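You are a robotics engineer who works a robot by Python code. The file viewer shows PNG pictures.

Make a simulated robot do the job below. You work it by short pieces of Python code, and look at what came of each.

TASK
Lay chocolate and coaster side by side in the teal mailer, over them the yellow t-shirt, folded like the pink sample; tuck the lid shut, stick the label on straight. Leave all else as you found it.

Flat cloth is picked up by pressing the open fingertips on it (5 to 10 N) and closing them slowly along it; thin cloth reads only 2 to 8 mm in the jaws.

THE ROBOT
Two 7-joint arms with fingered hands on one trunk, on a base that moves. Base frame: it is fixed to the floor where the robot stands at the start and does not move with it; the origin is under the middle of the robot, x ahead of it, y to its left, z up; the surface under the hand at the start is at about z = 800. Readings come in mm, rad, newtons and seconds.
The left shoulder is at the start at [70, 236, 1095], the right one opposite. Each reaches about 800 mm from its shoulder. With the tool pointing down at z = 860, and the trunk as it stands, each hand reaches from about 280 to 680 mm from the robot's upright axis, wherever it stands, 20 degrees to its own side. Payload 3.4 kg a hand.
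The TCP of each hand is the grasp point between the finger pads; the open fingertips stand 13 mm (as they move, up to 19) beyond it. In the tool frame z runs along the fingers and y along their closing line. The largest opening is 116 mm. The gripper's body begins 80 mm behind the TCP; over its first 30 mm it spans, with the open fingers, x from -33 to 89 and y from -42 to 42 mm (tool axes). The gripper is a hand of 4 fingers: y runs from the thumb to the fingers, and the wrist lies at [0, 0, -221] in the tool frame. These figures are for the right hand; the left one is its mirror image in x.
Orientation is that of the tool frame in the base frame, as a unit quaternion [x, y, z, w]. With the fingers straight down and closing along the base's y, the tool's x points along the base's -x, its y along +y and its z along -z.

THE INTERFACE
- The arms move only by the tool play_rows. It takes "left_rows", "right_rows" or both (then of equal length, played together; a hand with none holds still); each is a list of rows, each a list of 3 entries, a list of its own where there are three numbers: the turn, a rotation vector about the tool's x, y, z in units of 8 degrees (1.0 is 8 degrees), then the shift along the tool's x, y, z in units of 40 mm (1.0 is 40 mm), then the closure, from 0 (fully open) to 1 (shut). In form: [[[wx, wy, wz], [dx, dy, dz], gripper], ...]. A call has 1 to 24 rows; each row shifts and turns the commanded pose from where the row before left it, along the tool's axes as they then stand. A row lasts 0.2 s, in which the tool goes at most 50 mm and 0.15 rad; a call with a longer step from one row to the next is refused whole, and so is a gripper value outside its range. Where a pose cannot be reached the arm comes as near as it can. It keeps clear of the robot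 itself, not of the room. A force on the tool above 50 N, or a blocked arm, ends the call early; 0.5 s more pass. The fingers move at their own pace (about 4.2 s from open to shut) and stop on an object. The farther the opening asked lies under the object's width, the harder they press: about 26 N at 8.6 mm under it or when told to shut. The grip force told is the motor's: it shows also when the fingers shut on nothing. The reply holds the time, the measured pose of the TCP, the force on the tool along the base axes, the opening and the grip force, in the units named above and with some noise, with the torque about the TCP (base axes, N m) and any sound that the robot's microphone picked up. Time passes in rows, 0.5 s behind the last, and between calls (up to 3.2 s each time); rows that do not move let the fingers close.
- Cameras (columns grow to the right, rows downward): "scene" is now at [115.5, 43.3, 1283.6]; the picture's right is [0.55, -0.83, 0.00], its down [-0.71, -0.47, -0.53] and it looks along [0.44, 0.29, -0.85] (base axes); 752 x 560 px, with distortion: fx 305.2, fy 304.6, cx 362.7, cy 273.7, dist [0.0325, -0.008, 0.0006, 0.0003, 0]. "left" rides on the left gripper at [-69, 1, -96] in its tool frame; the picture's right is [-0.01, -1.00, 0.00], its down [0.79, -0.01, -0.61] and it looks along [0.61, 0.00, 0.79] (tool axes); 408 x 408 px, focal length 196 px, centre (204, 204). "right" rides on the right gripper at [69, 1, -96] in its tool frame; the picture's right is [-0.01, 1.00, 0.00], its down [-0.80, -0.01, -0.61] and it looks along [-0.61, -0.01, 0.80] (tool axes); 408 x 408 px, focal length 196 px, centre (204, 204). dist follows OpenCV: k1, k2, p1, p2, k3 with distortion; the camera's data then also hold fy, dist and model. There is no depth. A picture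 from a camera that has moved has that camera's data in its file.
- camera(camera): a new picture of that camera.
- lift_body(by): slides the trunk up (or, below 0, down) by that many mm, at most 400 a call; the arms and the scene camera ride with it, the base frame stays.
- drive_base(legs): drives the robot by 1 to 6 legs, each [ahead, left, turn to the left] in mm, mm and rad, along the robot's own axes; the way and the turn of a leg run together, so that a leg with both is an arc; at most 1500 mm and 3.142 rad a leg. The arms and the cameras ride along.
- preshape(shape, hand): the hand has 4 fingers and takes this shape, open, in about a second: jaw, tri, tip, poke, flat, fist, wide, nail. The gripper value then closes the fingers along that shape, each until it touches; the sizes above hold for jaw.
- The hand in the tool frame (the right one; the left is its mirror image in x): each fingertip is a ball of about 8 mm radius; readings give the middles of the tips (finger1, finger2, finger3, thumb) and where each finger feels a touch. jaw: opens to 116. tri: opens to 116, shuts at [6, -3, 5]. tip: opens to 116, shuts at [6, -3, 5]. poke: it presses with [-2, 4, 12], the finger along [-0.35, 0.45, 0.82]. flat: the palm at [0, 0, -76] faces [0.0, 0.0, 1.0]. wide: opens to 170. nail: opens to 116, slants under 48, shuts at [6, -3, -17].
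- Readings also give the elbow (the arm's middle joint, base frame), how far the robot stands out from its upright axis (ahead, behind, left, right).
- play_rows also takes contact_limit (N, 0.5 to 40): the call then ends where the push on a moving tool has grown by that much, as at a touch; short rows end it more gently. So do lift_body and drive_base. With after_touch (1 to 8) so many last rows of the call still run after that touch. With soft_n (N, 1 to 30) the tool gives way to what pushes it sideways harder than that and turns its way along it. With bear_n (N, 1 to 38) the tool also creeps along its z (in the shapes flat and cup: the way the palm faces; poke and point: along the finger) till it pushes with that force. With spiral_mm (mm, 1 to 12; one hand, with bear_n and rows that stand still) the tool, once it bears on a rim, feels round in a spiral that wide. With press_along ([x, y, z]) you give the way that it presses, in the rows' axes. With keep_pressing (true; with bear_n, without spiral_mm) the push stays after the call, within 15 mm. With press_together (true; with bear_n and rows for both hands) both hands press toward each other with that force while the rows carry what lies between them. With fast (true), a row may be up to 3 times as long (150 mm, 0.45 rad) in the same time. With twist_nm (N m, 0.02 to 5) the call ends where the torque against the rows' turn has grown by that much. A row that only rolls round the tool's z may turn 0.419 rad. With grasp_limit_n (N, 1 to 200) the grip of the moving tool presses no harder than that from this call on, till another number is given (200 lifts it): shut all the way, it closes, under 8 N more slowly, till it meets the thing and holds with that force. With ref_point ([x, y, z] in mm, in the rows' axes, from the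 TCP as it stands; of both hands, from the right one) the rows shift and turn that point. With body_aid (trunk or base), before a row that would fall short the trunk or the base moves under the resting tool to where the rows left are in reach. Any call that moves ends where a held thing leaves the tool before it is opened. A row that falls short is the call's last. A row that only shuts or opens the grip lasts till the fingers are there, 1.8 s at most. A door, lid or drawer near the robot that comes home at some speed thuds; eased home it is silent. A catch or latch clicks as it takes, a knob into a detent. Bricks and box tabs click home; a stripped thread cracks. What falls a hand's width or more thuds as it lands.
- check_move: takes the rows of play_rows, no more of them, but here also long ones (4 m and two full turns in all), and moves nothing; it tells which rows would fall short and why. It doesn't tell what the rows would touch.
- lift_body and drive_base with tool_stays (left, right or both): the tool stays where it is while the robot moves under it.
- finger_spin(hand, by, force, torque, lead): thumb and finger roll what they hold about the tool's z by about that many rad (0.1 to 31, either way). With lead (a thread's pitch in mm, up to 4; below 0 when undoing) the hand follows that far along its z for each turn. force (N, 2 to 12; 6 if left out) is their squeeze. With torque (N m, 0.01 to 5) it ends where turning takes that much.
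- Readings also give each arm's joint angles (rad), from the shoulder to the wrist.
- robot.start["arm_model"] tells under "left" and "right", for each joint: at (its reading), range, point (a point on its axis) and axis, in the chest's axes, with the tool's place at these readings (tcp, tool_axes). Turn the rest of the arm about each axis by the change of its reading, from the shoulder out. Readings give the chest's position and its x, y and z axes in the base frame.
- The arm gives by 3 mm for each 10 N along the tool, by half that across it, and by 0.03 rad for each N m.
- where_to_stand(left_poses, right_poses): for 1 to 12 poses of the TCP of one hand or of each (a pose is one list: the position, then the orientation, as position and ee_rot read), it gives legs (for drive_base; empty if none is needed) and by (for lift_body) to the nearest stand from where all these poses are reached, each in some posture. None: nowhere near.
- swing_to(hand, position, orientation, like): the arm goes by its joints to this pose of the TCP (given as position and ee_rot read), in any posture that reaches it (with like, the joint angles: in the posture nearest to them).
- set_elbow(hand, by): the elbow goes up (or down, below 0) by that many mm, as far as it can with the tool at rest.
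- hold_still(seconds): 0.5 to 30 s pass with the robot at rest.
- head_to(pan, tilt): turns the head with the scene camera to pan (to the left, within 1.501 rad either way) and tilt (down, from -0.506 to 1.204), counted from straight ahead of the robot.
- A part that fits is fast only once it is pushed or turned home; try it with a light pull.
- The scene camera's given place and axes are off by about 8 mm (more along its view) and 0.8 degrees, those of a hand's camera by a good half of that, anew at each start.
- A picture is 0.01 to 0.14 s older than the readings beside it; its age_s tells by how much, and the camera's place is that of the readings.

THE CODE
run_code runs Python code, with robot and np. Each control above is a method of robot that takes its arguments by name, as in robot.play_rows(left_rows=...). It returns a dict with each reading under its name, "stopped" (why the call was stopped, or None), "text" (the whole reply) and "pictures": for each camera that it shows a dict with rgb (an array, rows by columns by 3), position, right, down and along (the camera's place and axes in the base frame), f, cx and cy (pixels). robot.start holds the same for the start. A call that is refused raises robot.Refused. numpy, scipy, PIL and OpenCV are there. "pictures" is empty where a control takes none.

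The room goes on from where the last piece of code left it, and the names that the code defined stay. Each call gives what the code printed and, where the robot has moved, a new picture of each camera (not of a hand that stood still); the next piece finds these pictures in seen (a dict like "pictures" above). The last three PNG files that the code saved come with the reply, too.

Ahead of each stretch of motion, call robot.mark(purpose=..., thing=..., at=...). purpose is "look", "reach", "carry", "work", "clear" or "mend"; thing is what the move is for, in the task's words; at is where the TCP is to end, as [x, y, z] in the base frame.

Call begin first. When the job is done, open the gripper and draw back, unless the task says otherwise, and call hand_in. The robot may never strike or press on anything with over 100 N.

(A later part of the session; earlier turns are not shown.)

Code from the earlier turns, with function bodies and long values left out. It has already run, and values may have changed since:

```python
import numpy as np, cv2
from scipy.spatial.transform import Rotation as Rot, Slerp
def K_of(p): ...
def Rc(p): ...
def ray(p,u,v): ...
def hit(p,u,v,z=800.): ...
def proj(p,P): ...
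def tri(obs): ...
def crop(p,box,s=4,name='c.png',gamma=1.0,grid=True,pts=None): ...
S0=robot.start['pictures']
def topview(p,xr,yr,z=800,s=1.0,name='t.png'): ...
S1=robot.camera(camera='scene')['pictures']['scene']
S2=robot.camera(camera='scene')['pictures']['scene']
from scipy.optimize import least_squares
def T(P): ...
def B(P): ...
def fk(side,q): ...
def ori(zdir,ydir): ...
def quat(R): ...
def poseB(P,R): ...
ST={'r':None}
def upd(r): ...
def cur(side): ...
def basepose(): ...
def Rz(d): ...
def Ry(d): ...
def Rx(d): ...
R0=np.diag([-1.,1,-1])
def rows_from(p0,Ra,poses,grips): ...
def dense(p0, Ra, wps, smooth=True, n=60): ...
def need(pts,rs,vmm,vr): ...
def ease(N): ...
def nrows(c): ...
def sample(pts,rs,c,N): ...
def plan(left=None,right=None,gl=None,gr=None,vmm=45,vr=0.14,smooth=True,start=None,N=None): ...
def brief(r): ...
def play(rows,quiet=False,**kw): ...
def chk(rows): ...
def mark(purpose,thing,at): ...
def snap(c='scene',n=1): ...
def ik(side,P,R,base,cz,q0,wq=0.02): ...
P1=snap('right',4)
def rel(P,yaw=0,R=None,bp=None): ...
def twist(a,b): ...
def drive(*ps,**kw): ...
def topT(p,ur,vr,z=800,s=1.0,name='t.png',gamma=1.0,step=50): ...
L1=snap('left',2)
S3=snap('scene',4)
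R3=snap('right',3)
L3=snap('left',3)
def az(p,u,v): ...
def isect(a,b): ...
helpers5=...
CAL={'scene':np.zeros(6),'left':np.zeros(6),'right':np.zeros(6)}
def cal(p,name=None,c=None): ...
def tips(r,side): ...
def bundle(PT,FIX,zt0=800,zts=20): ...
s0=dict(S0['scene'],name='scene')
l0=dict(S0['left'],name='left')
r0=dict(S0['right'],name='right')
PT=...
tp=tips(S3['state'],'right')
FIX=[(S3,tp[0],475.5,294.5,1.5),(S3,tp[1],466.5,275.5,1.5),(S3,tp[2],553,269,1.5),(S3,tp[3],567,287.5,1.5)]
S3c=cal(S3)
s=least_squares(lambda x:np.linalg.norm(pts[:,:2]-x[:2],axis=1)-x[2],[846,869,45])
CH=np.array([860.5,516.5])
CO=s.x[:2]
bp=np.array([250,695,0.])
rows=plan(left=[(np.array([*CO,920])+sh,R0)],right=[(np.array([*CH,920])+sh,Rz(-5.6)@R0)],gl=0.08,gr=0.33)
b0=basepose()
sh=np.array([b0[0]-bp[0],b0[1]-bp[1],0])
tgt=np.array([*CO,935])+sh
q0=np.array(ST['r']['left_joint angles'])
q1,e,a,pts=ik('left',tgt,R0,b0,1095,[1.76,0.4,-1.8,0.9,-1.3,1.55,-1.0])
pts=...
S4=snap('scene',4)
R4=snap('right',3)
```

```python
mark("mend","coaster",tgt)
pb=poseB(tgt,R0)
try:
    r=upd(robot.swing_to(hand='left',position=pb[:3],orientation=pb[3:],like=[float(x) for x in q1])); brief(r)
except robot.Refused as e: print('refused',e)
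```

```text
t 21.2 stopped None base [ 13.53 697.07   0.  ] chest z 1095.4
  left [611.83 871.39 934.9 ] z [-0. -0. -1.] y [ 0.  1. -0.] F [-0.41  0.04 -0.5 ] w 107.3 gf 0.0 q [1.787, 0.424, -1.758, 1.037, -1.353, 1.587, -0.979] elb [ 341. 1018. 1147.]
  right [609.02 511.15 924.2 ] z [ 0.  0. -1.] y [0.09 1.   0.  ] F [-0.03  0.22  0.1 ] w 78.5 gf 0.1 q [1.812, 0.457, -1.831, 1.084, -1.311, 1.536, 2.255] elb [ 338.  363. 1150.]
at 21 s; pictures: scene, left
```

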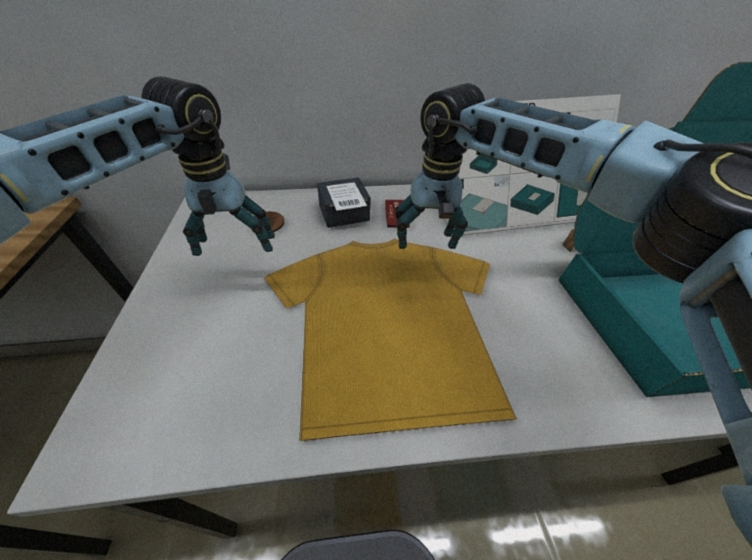

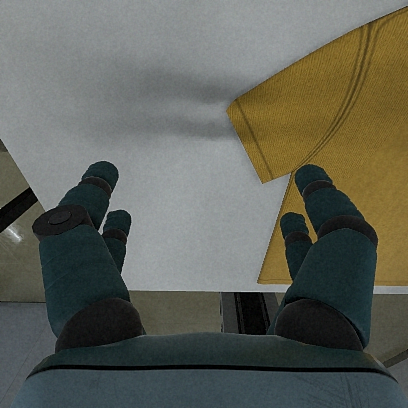

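```python
mark("reach","chocolate and coaster",[*CH,924])
r=drive([256,699,0])
S5=snap('scene',3); R5=snap('right',3); L5=snap('left',3)
def rect(c,L,Wd,yaw,z):
    return np.array([[c[0],c[1],z]])+np.array([[a*L/2,b*Wd/2,0] for a,b in ((1,1),(1,-1),(-1,-1),(-1,1))])@Rz(yaw).T
def circ(c,rad,z,n=12): return np.array([[c[0]+rad*np.cos(a),c[1]+rad*np.sin(a),z] for a in np.arange(n)*2*np.pi/n])
crop(R5,(60,20,408,260),4,'a.png',0.7,pts=proj(cal(R5),B(rect(CH,118,58,-5.6,811))))
crop(L5,(60,20,360,260),4,'b.png',0.7,pts=proj(cal(L5),B(circ(CO,45,808.5))))
crop(S5,(200,220,560,400),4,'c.png',0.7)
```

```text
t 23.7 stopped None base [253.04 697.52   0.  ] chest z 1095.4
  left [854.49 871.12 934.  ] z [-0. -0. -1.] y [ 0.  1. -0.] F [-0.09  0.03 -0.4 ] w 107.3 gf 0.0 q [1.787, 0.426, -1.756, 1.037, -1.353, 1.587, -0.979] elb [ 583. 1018. 1146.]
  right [851.2  511.06 923.5 ] z [-0.  0. -1.] y [0.09 1.   0.  ] F [-0.5   0.08  0.  ] w 78.5 gf 0.1 q [1.812, 0.456, -1.831, 1.082, -1.309, 1.536, 2.253] elb [ 580.  363. 1150.]
at 24 s; pictures: scene, right, left, a.png, b.png, c.png
```

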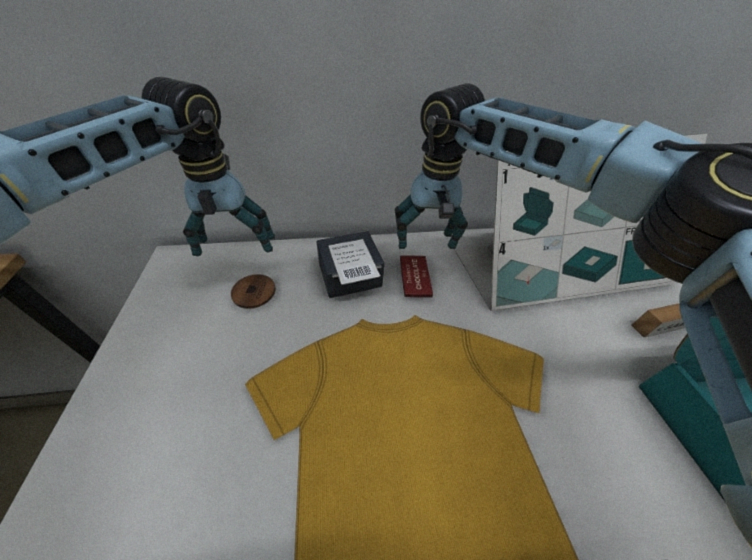

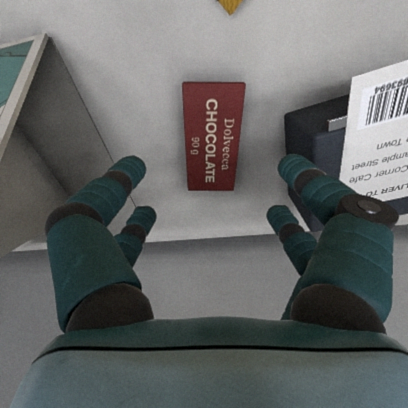

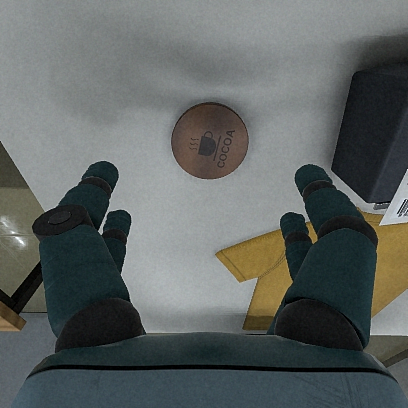

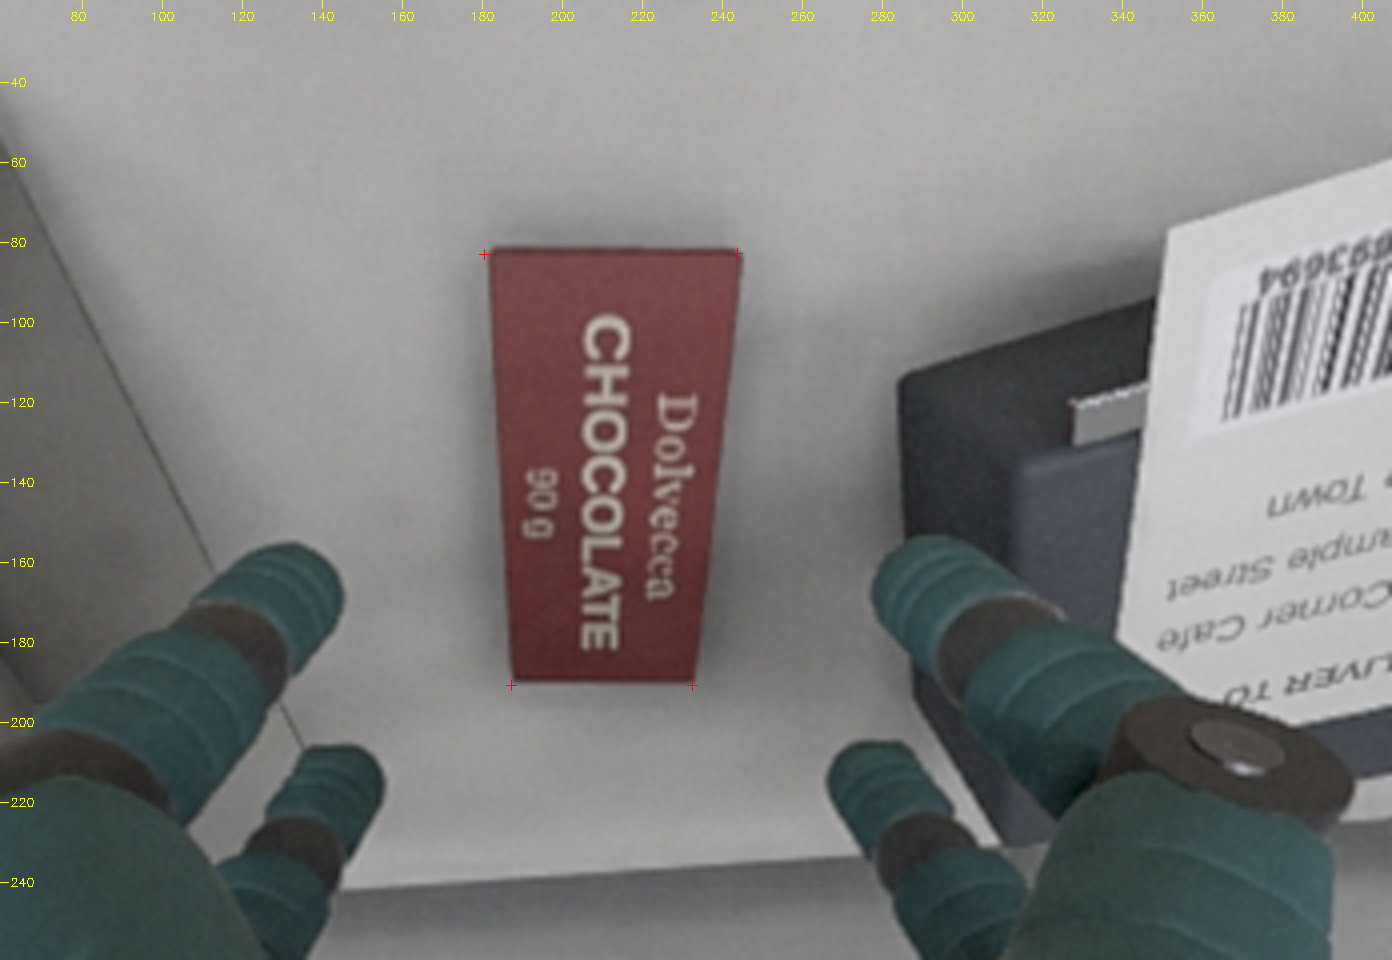

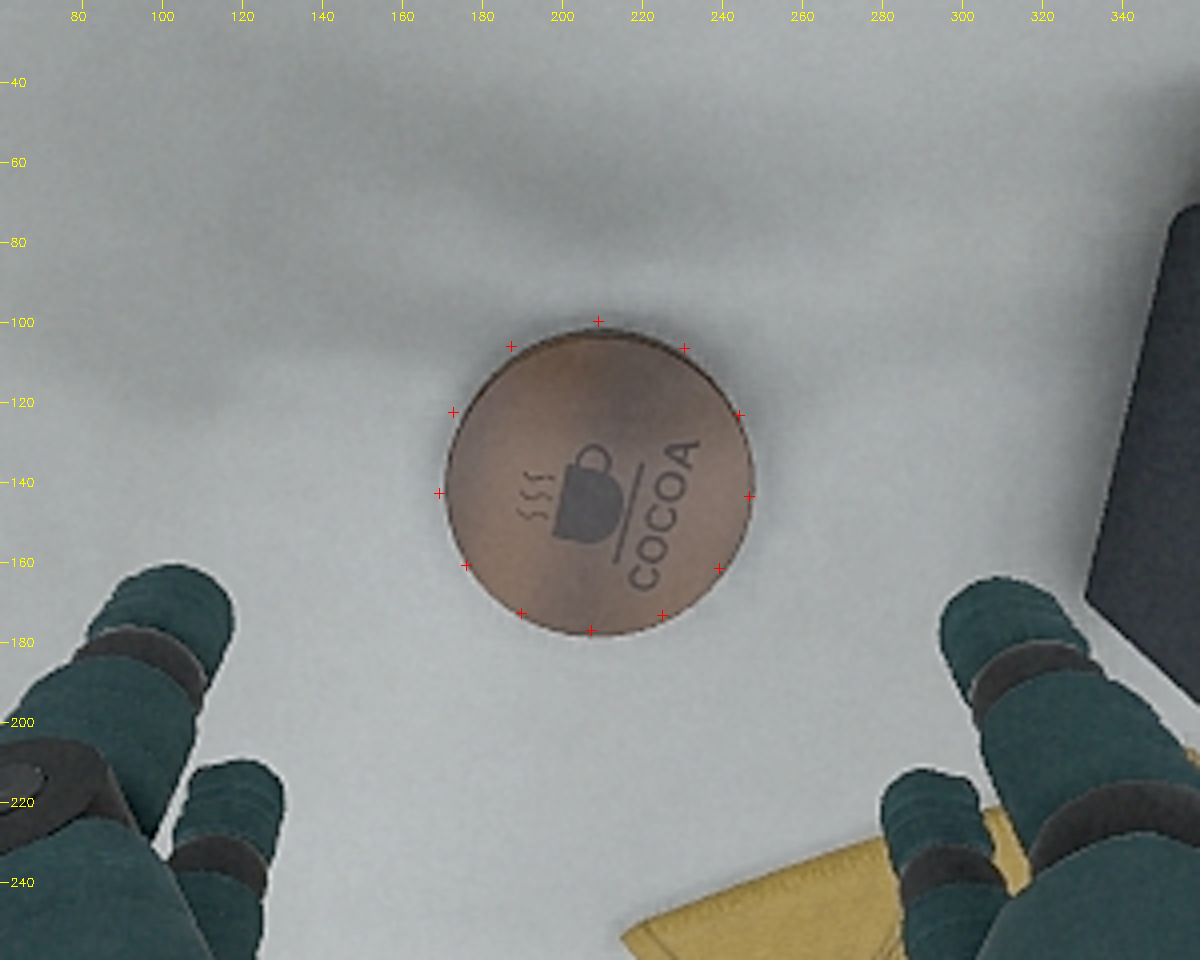

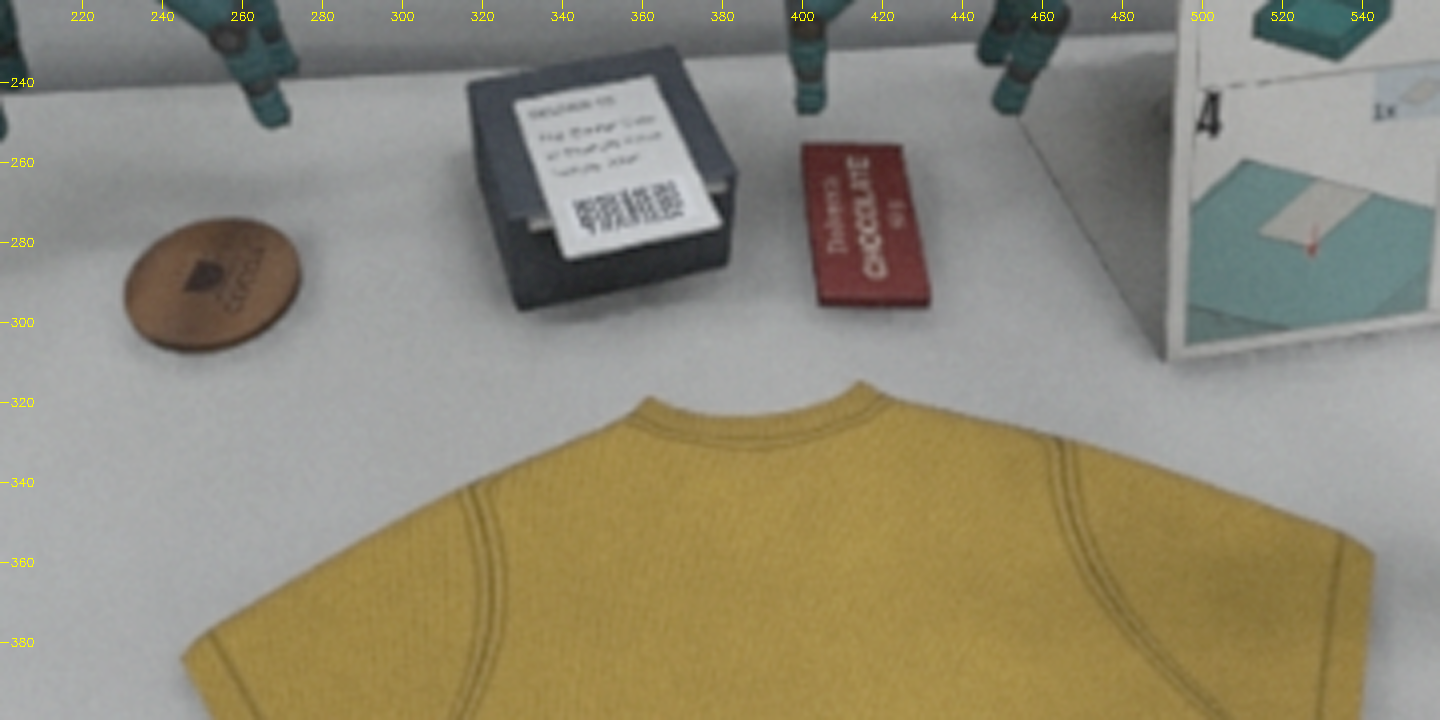

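```python
PT['chFRt']=(None,[(R5,181.8,82.5),(S5,432,294),(R4,205.7,250.8),(S3,408.5,224.3)])
PT['chFLt']=(None,[(R5,245,82.8),(S5,403.8,293.8),(R4,239.8,251),(S3,386.7,224.3)])
PT['chBRt'][1].extend([(R5,187.2,190),(S5,425,255.5),(R4,204.7,288.6)])
PT['chBLt'][1].extend([(R5,233.3,190),(S5,399.8,255.2),(R4,233.5,288.8)])
PT['dispFR'][1].extend([(R5,283.8,114.5),(S5,381.5,285.5),(R4,263.8,258),(L5,330.8,169)])if False else PT['dispFR'][1].extend([(R5,283.8,114.5),(S5,381.5,285.5),(R4,263.8,258)])
PT['dispFL'][1].extend([(S5,329,297),(L5,330.8,169)])
PT['labFR'][1].extend([(R5,351.5,76.5),(S5,380,275.5),(R4,287.7,283)])
PT['labFL'][1].extend([(S5,340.5,284.2),(L5,379.5,224.5)])
PT['labBR'][1].extend([(S5,362.8,238.3)]); PT['labBL'][1].extend([(S5,327.8,244.3)])
PT['neckR'][1].extend([(S5,414.5,314.5),(R4,233,227),(R5,231,15.5)]); PT['neckL'][1].extend([(S5,361.8,318.5),(R4,302.3,222)])
PT['slvLtop'][1].extend([(S5,244.5,384),(L5,214.5,254)]); PT['slvRtop'][1].extend([(S5,543.3,357.5)])
PT['coaster'][1].extend([(S5,252.7,289.5),(L5,209.5,143.5)])
PT['cardL'][1].extend([(S5,491,309.5)])
PT['dispTFR']=(None,[(R5,312.5,135.5),(S5,384,262.5),(S3,370,197)])
PT['dispTBR']=(None,[(S5,368,231),(S3,358,177.5)])
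PT['dispTBL']=(None,[(S5,316,240),(S3,317,183.2),(s0,167,56.5)])
PT['peelR']=(None,[(R5,326.8,119.5),(S5,381.3,267.3),(R4,280,291.5)])
W=bundle(PT,FIX)
c=np.mean([W[k] for k in ('chFRt','chFLt','chBRt','chBLt')],0); print(c)
L5c=cal(L5); pts=np.array([T(hit(L5c,u,v,808.5)) for u,v in [(170.8,142),(248,140),(209,104),(209,178.7),(183,169.5),(237,168)]])
s=least_squares(lambda x:np.linalg.norm(pts[:,:2]-x[:2],axis=1)-x[2],[846,869,45]); print('coaster',s.x,s.fun)
print(ST['r']['right_fingertips'],ST['r']['left_fingertips'])
crop(S5,(380,150,480,260),10,'a.png',0.7,pts=proj(cal(S5),tips(ST['r'],'right')))
```

```text
slvRtop [640.95 334.12 803.33] [0.4, 0.2, 0.5, 0.6]
slvRbot [552.57 389.93 803.48] [0.9, 0.3, 0.4, 0.3]
pitR [566.86 425.77 802.96] [0.8, 0.4, 0.0, 0.1]
pitL [566.08 760.15 803.3 ] [0.7, 0.3, 0.6]
neckR [756.16 540.66 802.01] [0.2, 0.7, 0.4, 1.5, 0.5, 0.7, 0.6]
neckL [753.83 645.93 803.02] [0.3, 0.1, 0.6, 0.3, 0.4]
slvLtop [640.81 852.86 803.23] [0.8, 0.3, 0.2, 0.1]
hemR [304.96 427.02 802.77] [0.4, 0.4]
hemL [304.44 759.38 802.84] [0.4, 0.9]
chFR [799.1  493.56 801.23] [0.4, 0.4]
chFL [804.61 550.53 801.09] [0.2, 0.2, 0.4]
chBRt [915.54 480.92 811.01] [0.4, 0.0, 0.1, 0.2, 0.3]
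chBLt [921.25 539.79 811.21] [0.1, 0.4, 0.3, 0.3, 0.2, 0.3]
dispFR [837.98 595.26 801.61] [0.4, 0.6, 1.5, 0.4, 0.3, 0.0]
dispFL [815.16 710.25 801.7 ] [0.4, 0.5, 0.7, 0.6, 0.7]
labFL [785.81 682.82 874.09] [0.9, 0.4, 0.8, 0.8, 0.4]
labFR [799.86 608.17 874.37] [0.4, 0.5, 0.3, 0.6, 0.5, 0.9]
labBL [897.5  705.54 877.12] [0.2, 0.2, 0.3]
labBR [912.68 629.26 876.63] [0.2, 0.2, 0.1]
coaster [847.58 868.27 808.76] [0.7, 0.4, 0.7, 0.8]
FLt [320.7  201.1  878.48] [0.5, 0.2, 0.8, 0.4, 0.6]
FLb [321.84 200.46 801.2 ] [0.8, 0.2, 0.5]
FLin [323.55 192.18 804.18] [0.4, 0.5]
FRt [ 322.72 -137.48  875.37] [0.4, 0.3]
FRb [ 323.57 -138.18  801.2 ] [0.7, 0.7]
BRt [ 580.17 -136.    879.93] [0.3, 0.8, 1.1, 0.5, 0.5]
BRin [ 578.83 -127.27  804.39] [0.2, 0.6, 0.6, 1.0]
notch [321.32  30.51 868.11] [0.0, 1.0, 1.7]
tabBR [1017.38 -475.91  801.13] [0.3, 0.4]
tabFR [ 261.23 -472.91  801.13] [0.1, 0.2]
tabBL [1017.31 1120.46  800.95] [0.7, 0.5]
tabFL [ 260.28 1118.16  801.17] [0.2, 0.6]
cardL [754.55 382.4  801.24] [0.3, 0.3, 0.3]
chFRt [798.06 493.87 810.23] [0.1, 0.2, 0.2, 0.4]
chFLt [804.1  551.99 809.9 ] [0.1, 0.5, 0.9, 0.1]
dispTFR [836.47 593.55 873.09] [0.3, 0.4, 0.8]
dispTBR [939.52 615.6  874.46] [0.3, 0.4]
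dispTBL [919.25 730.18 873.86] [0.2, 0.3, 0.5]
peelR [825.87 601.56 871.6 ] [0.3, 0.3, 0.3]
fix [ 2.87 -0.89]
fix [ 2.89 -1.33]
fix [ 0.81 -0.26]
fix [1.35 0.11]
scene [0.13 0.95 1.26] [-0.02  0.6  -0.35]
left [-0.26 -4.25 -4.48] [-0.01 -0.42 -0.67]
right [-1.51 -0.77 -3.3 ] [-0.05 -0.11 -0.07]
table z 801.1451914983559
[859.74 516.65 810.59]
coaster [845.25 867.76  44.58] [ 0.2   0.04 -0.27 -0.76  0.3   0.49]
[[19.2, 46.7, 5.6], [-18.9, 46.6, 4.8], [-18.7, -47.3, 5.1], [19.3, -47.4, 5.2]] [[-18.6, 61.5, 5.2], [18.3, 60.7, 5.1], [18.9, -60.7, 5.8], [-18.7, -61.1, 4.4]]
at 24 s; pictures: a.png
```

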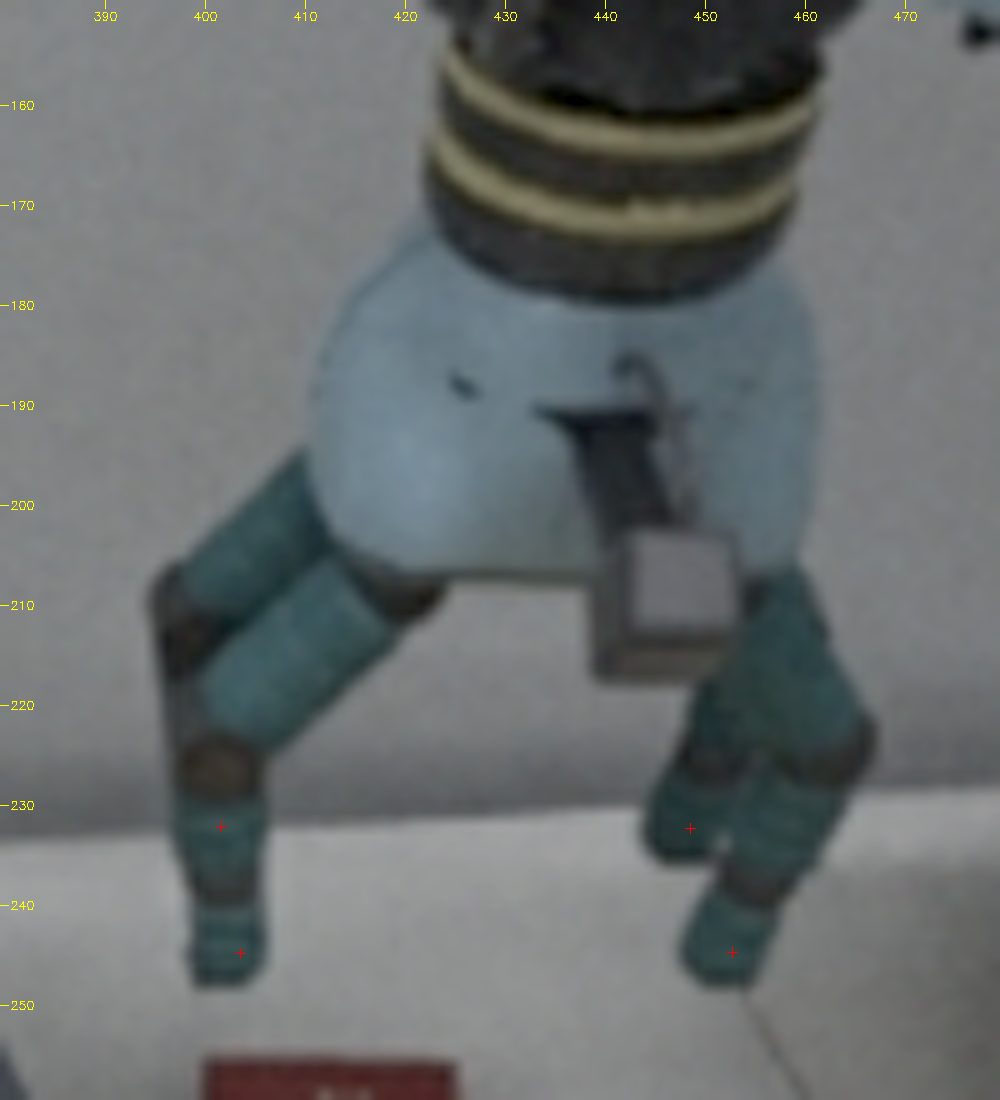

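```python
CH=np.array([860,516]); CO=np.array([846,868])
def go(left=None,right=None,gl=None,gr=None,vmm=45,vr=0.14,smooth=True,N=None,check=True,**kw):
    rows=plan(left=left,right=right,gl=gl,gr=gr,vmm=vmm,vr=vr,smooth=smooth,N=N)
    if check:
        c=chk(rows)
        if 'every row is in reach' not in c['text']: raise RuntimeError('not in reach')
    return play(rows,**kw)
def still(n,gl=None,gr=None):
    o={}
    if gl is not None: o['left_rows']=[[[0,0,0],[0,0,0],float(g)] for g in (gl if np.ndim(gl) else [gl]*n)]
    if gr is not None: o['right_rows']=[[[0,0,0],[0,0,0],float(g)] for g in (gr if np.ndim(gr) else [gr]*n)]
    return o
mark("reach","chocolate and coaster",[*CH,814])
Rr=Rz(-5.7)@R0
r=go(left=[([*CO,890],R0),([*CO,819],R0)],right=[([*CH,890],Rr),([*CH,819],Rr)],gl=0.12,gr=0.37,vmm=30,N=6)
r=play(still(3,0.12,0.37),bear_n=3)
```

```text
6 rows: every row is in reach
left fingertips at the last pose, as now bent (base frame): [[496.0, 1168.0, 814.0], [460.0, 1155.0, 814.0], [502.0, 1040.0, 814.0], [537.0, 1053.0, 814.0]]
right fingertips at the last pose, as now bent (base frame): [[601.0, 819.0, 814.0], [638.0, 829.0, 814.0], [661.0, 737.0, 814.0], [624.0, 728.0, 814.0]]
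t 25.5 stopped None base [253.16 697.58   0.  ] chest z 1095.4
  left [845.56 868.19 819.5 ] z [-0. -0. -1.] y [ 0.  1. -0.] F [-0.34  0.23 -0.2 ] w 103.1 gf 0.0 q [1.602, 0.45, -1.812, 1.108, -1.442, 1.377, -0.93] elb [ 586. 1025. 1097.]
  right [859.41 516.38 819.3 ] z [-0.  0. -1.] y [0.1 1.  0. ] F [-0.03 -0.09  0.4 ] w 73.2 gf 0.0 q [1.623, 0.4, -1.874, 1.002, -1.374, 1.358, 2.241] elb [ 590.  378. 1101.]
   > left joints allow a turn about the tool's z of: [1.92, -4.014]
   > right joints allow a turn about the tool's z of: [0.698, -5.236]
t 26.5 stopped None base [253.16 697.58   0.  ] chest z 1095.4
  left [845.31 868.39 816.2 ] z [-0. -0. -1.] y [ 0.  1. -0.] F [-0.19  0.07  0.8 ] w 103.1 gf 0.1 q [1.597, 0.45, -1.813, 1.11, -1.445, 1.372, -0.929] elb [ 586. 1025. 1095.]
  right [859.79 516.24 816.9 ] z [ 0.  0. -1.] y [0.1 1.  0. ] F [ 0.05 -0.44  0.6 ] w 73.2 gf 0.0 q [1.62, 0.398, -1.874, 0.998, -1.375, 1.353, 2.239] elb [ 590.  378. 1100.]
   > left_mean force: [-0.36, -0.02, 0.09]
   > right_mean force: [-0.05, -0.26, 0.48]
   > left joints allow a turn about the tool's z of: [1.92, -4.014]
   > right joints allow a turn about the tool's z of: [0.698, -5.236]
at 26 s; pictures: scene, right, left
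```

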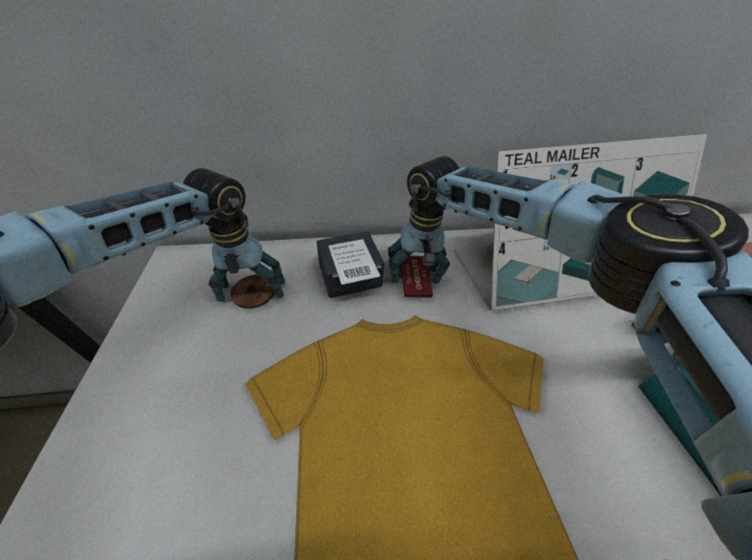

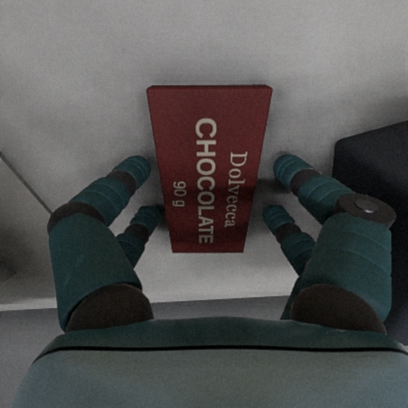

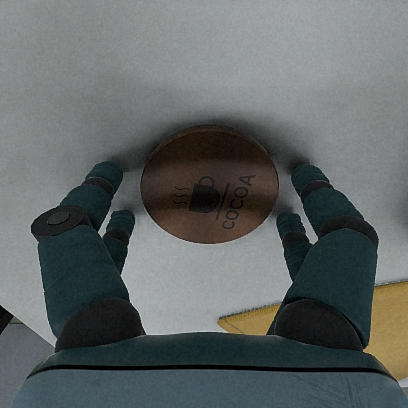

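```python
r=play(still(8,0.12,0.37),bear_n=3)
print(T(tips(r,'left')),T(tips(r,'right')))
```

```text
t 28.6 stopped None base [253.16 697.58   0.  ] chest z 1095.4
  left [845.16 867.7  812.  ] z [-0. -0. -1.] y [ 0.  1. -0.] F [ 0.46 -0.49  2.3 ] w 102.1 gf 0.1 q [1.588, 0.445, -1.815, 1.103, -1.449, 1.363, -0.93] elb [ 586. 1024. 1093.]
  right [859.35 516.51 813.1 ] z [ 0.  0. -1.] y [0.1 1.  0. ] F [-0.49 -0.46  2.6 ] w 73.6 gf 0.0 q [1.611, 0.394, -1.876, 0.993, -1.379, 1.347, 2.239] elb [ 591.  379. 1098.]
   > left_mean force: [0.36, -0.05, 1.45]
   > left_touch: [-, [19.1, 58.8, 12.1], [18.8, -58.9, 11.9], [-18.8, -59.0, 12.0]]
   > right_mean force: [-0.22, -0.35, 1.72]
   > right_touch: [[19.4, 49.2, 13.0], [-18.9, 49.3, 12.7], [-19.1, -48.9, 12.8], -]
   > left joints allow a turn about the tool's z of: [1.92, -4.014]
   > right joints allow a turn about the tool's z of: [0.698, -5.236]
[[865.59 926.63 807.25]
 [826.29 925.72 808.08]
 [826.43 808.42 807.05]
 [864.43 808.93 806.92]] [[844.08 561.82 807.78]
 [882.25 558.59 808.69]
 [873.98 470.78 808.12]
 [836.15 473.37 808.01]]
at 29 s; pictures: scene, right, left
```

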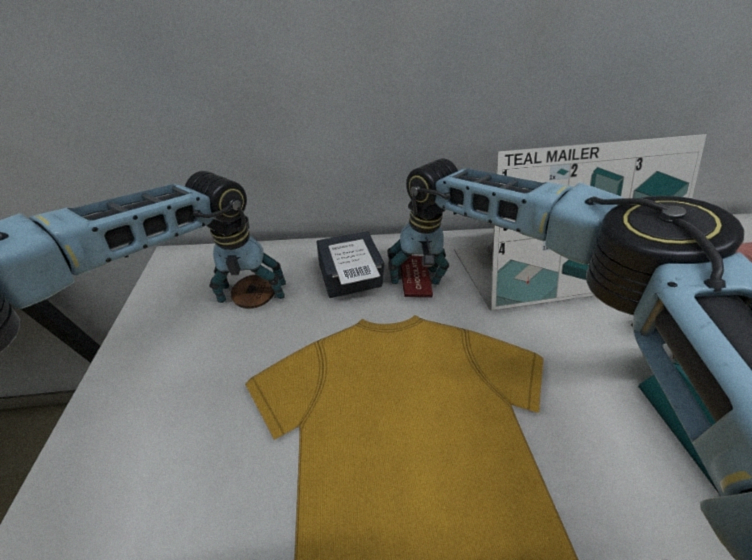

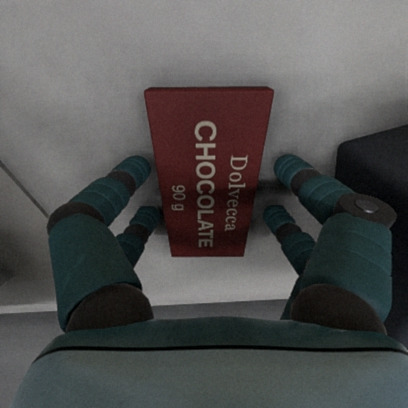

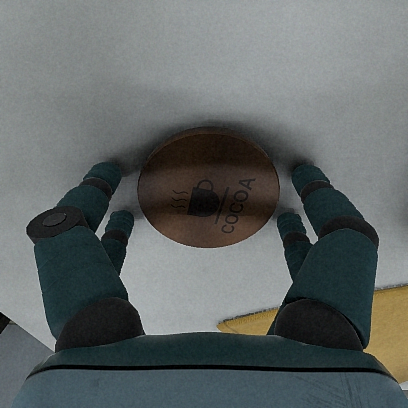

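```python
r=play(still(2,1.0,1.0),bear_n=2,grasp_limit_n=8)
print(r['left_fingertips'],r['right_fingertips'])
```

```text
t 30.4 stopped None base [253.16 697.58   0.  ] chest z 1095.4
  left [844.63 868.   812.7 ] z [-0. -0. -1.] y [ 0.  1. -0.] F [0.11 0.6  1.7 ] w 74.4 gf 8.9 q [1.59, 0.447, -1.815, 1.105, -1.447, 1.367, -0.929] elb [ 586. 1024. 1094.]
  right [859.44 516.16 813.5 ] z [ 0.  0. -1.] y [0.1 1.  0. ] F [-0.74 -0.58  1.6 ] w 54.6 gf 8.5 q [1.613, 0.396, -1.876, 0.993, -1.377, 1.347, 2.239] elb [ 591.  379. 1098.]
   > left_mean force: [-0.15, 0.05, 2.86]
   > left_touch: [[-17.3, 41.5, 4.5], [16.6, 40.8, 6.3], [17.3, -41.9, 6.2], [-16.9, -41.2, 5.6]]
   > right_mean force: [-0.31, -0.26, 1.19]
   > right_touch: [[19.3, 31.3, 6.3], [-18.4, 30.8, 5.6], [-19.6, -31.1, 6.0], [17.8, -28.8, 5.1]]
   > left joints allow a turn about the tool's z of: [1.92, -4.014]
   > right joints allow a turn about the tool's z of: [0.698, -5.236]
[[-19.4, 46.3, 4.0], [18.7, 45.2, 3.4], [18.8, -46.2, 4.1], [-18.6, -47.2, 4.7]] [[17.9, 35.9, 4.9], [-18.8, 36.7, 5.1], [-18.7, -35.8, 5.1], [19.1, -35.2, 5.6]]
at 30 s; pictures: scene, right, left
```

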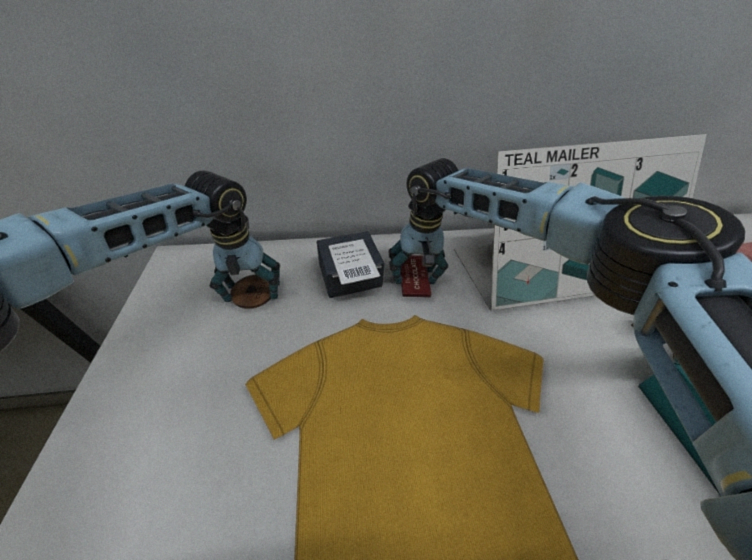

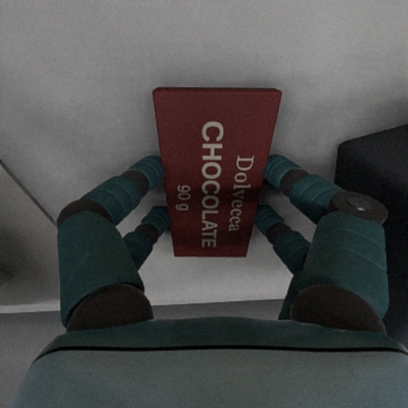

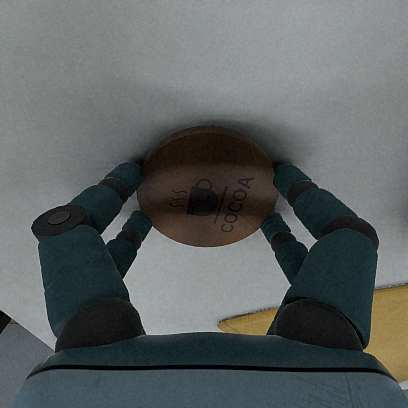

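```python
mark("carry","chocolate and coaster",[450,-60,935])
pl,_=cur('left'); pr,Rr=cur('right'); b=basepose()
r=go(left=[([pl[0],pl[1],850],R0),([pl[0]-10,pl[1],915],R0),([b[0]+450,b[1]+150,935],R0)],
     right=[([pr[0],pr[1],850],Rr),([pr[0]-10,pr[1],915],Rr),([b[0]+450,b[1]-130,935],R0)],vmm=32)
```

```text
10 rows: every row is in reach
left fingertips at the last pose, as now bent (base frame): [[374.0, 1086.0, 930.0], [339.0, 1072.0, 930.0], [370.0, 986.0, 930.0], [406.0, 999.0, 930.0]]
right fingertips at the last pose, as now bent (base frame): [[436.0, 801.0, 929.0], [472.0, 814.0, 929.0], [496.0, 748.0, 929.0], [460.0, 735.0, 929.0]]
t 33.0 stopped None base [253.16 697.58   0.  ] chest z 1095.8
  left [703.   847.36 934.3 ] z [ 0. -0. -1.] y [ 0.  1. -0.] F [ 0.46 -0.49 -0.5 ] w 74.5 gf 8.1 q [1.871, 0.778, -1.73, 1.887, -1.356, 1.555, -0.485] elb [ 533. 1103. 1155.]
  right [703.07 568.09 934.2 ] z [ 0.  0. -1.] y [0. 1. 0.] F [ 0.11 -0.57 -0.8 ] w 54.6 gf 7.7 q [1.911, 0.695, -1.775, 1.855, -1.319, 1.515, 2.704] elb [ 545.  306. 1166.]
   > left_touch: [[-17.7, 39.4, 5.6], [17.3, 39.9, 4.7], [17.0, -41.8, 4.8], [-17.5, -41.4, 4.8]]
   > right_touch: [[19.0, 30.6, 4.8], [-17.4, 30.0, 5.4], [-19.0, -29.3, 4.8], [18.4, -29.2, 4.4]]
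   > left joints allow a turn about the tool's z of: [2.443, -3.491]
   > right joints allow a turn about the tool's z of: [0.349, -5.585]
at 33 s; pictures: scene, right, left
```

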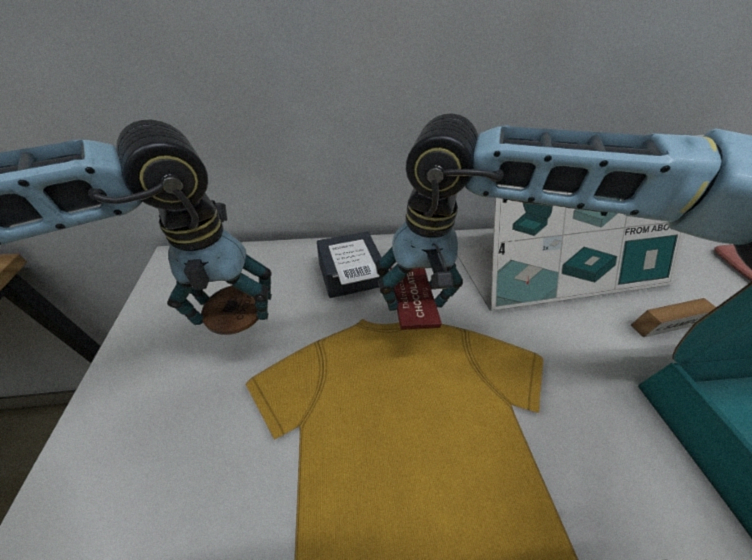

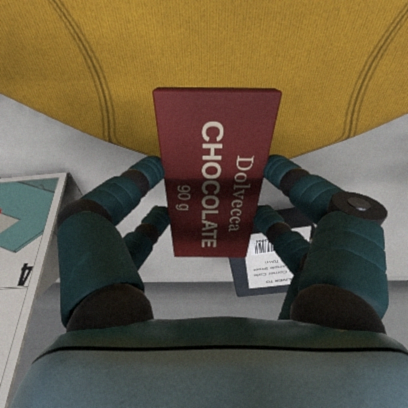

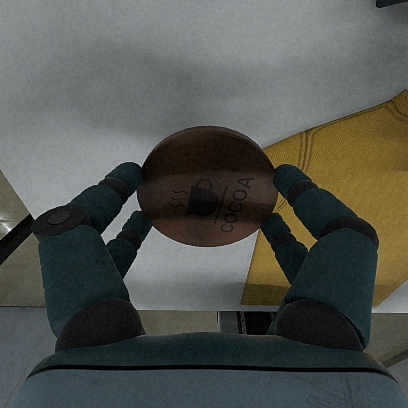

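```python
mark("carry","chocolate and coaster",[450,-27,935])
r=drive([10,560,0],[0,103,0])
S6=snap('scene',4); R6=snap('right',3); L6=snap('left',3)
crop(S6,(0,0,752,560),2,'a.png',0.7)
```

```text
t 37.4 stopped None base [  5.02 109.45   0.01] chest z 1095.8
  left [451.97 268.25 934.3 ] z [-0. -0. -1.] y [-0.01  1.   -0.  ] F [ 0.5  -0.39 -0.6 ] w 74.5 gf 7.5 q [1.871, 0.778, -1.73, 1.883, -1.354, 1.555, -0.487] elb [ 279.  520. 1155.]
  right [455.24 -11.   934.3 ] z [-0.  0. -1.] y [-0.01  1.    0.  ] F [-0.07 -0.19 -0.6 ] w 54.6 gf 8.7 q [1.909, 0.695, -1.775, 1.855, -1.318, 1.515, 2.704] elb [ 301. -277. 1166.]
   > left_touch: [[-17.0, 40.2, 5.1], [17.1, 39.8, 5.1], [16.6, -41.4, 4.7], [-17.6, -41.7, 5.3]]
   > right_touch: [[19.2, 30.6, 4.9], [-18.1, 30.5, 5.2], [-18.9, -29.6, 4.3], [17.6, -29.3, 5.3]]
at 37 s; pictures: scene, right, left, a.png
```

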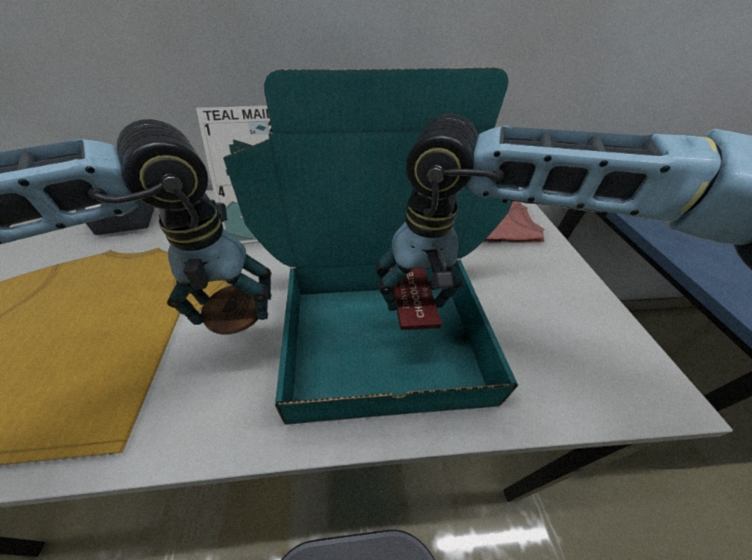

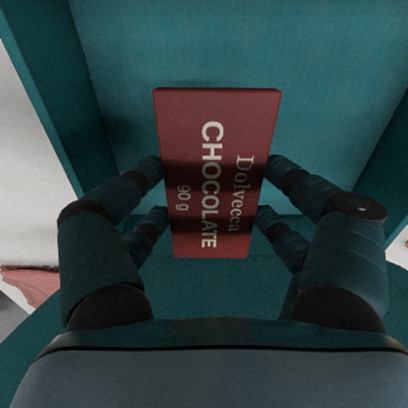

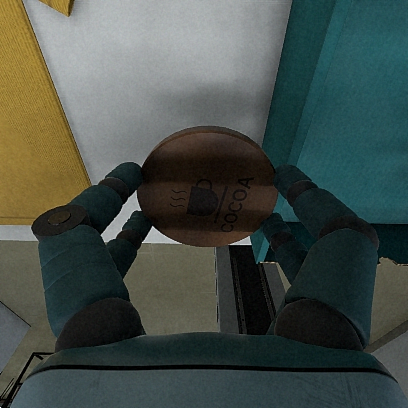

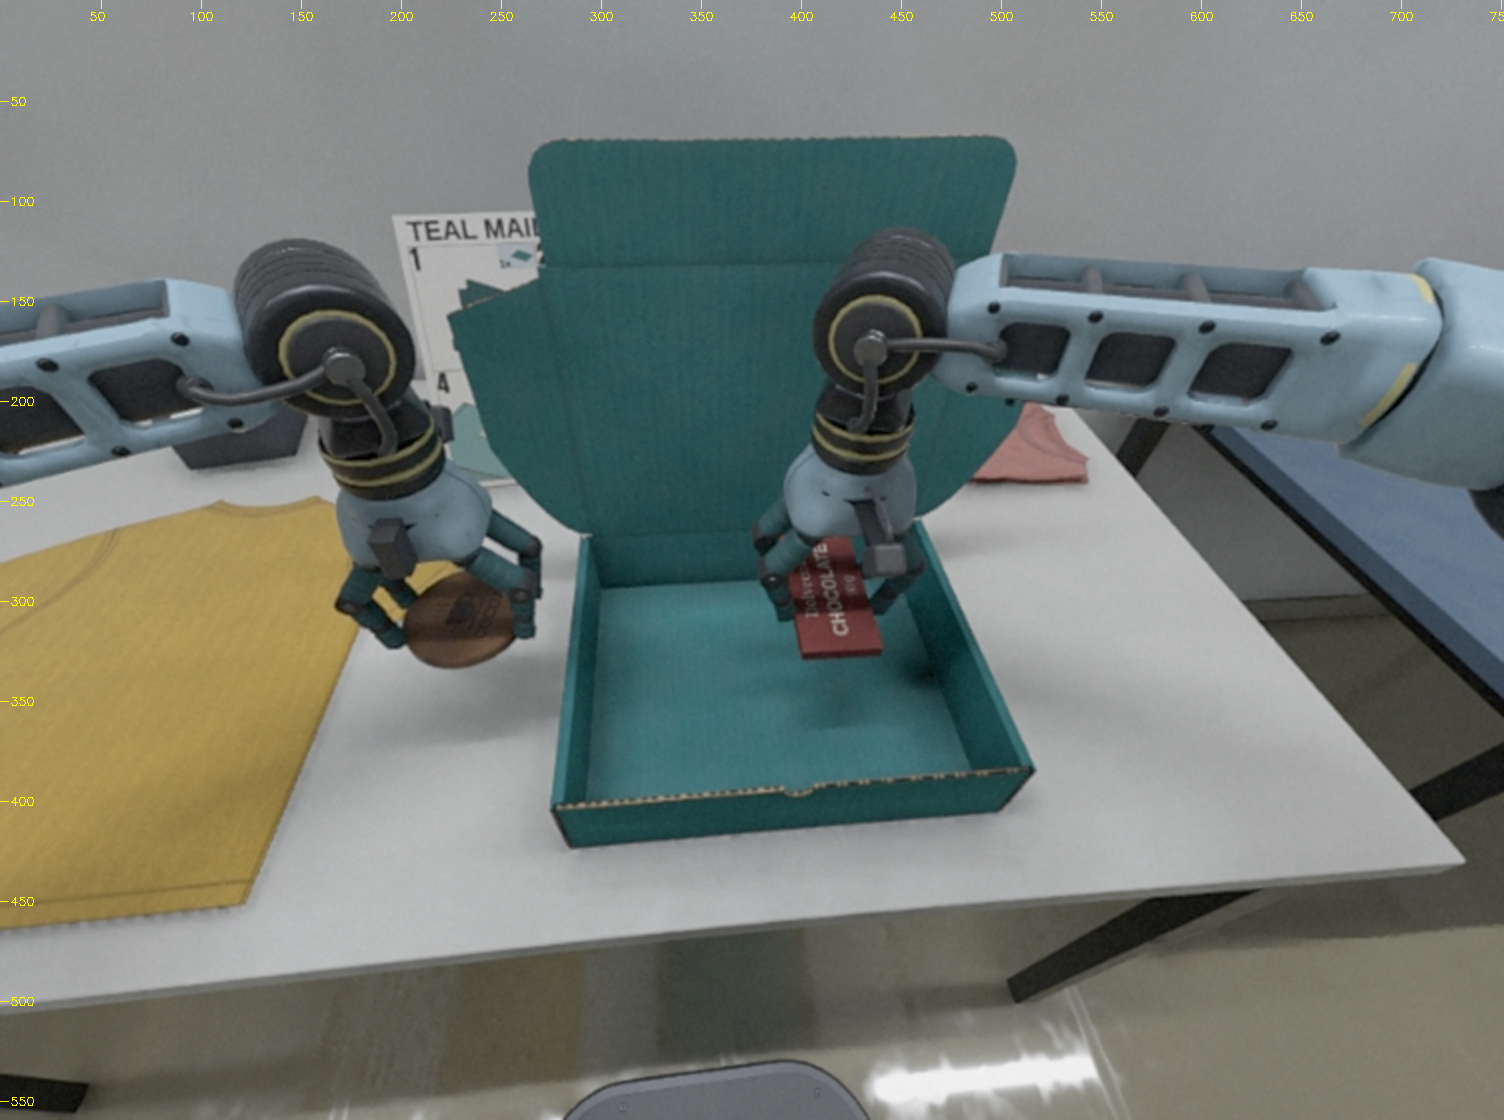

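```python
mark("carry","chocolate",[453,-25,816])
r=go(right=[([453,-25,880],R0),([453,-25,822],R0)],vmm=30,quiet=True)
p,R=cur('right')
r=go(right=[([453,-25,812],R0)],vmm=2.5,contact_limit=3,check=False)
```

```text
5 rows: every row is in reach
right fingertips at the last pose, as now bent (base frame): [[405.0, 157.0, 817.0], [440.0, 170.0, 817.0], [465.0, 104.0, 817.0], [429.0, 91.0, 817.0]]
t 40.5 stopped stopped in row 5 (right hand): the force on the tool changed by as much as was asked; the commanded pose now lies on the row's line, as far along as the tool got base [  4.96 109.26   0.01] chest z 1095.8
  left [452.21 266.57 934.3 ] z [ 0.  0. -1.] y [-0.01  1.    0.  ] F [-0.54 -0.02 -0.6 ] w 74.5 gf 8.3 q [1.871, 0.778, -1.73, 1.883, -1.354, 1.555, -0.487] elb [ 279.  520. 1155.]
  right [453.25 -25.28 816.5 ] z [ 0. -0. -1.] y [ 0.  1. -0.] F [-0.1  -0.28 -0.3 ] w 54.6 gf 8.0 q [1.707, 0.719, -1.902, 1.887, -1.552, 1.307, 2.733] elb [ 307. -284. 1117.]
   > left_touch: [[-17.3, 40.3, 4.9], [17.1, 39.6, 5.4], [17.2, -40.5, 4.7], [-16.7, -41.3, 4.9]]
   > right_touch: [[18.7, 31.3, 5.0], [-17.1, 30.4, 4.2], [-18.4, -29.9, 5.3], [17.5, -28.9, 4.7]]
   > right joints allow a turn about the tool's z of: [0.175, -5.585]
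   > stopped in row 5 (right hand): the force on the tool changed by as much as was asked; the commanded pose now lies on the row's line, as far along as the tool got
at 40 s; pictures: scene, right
```

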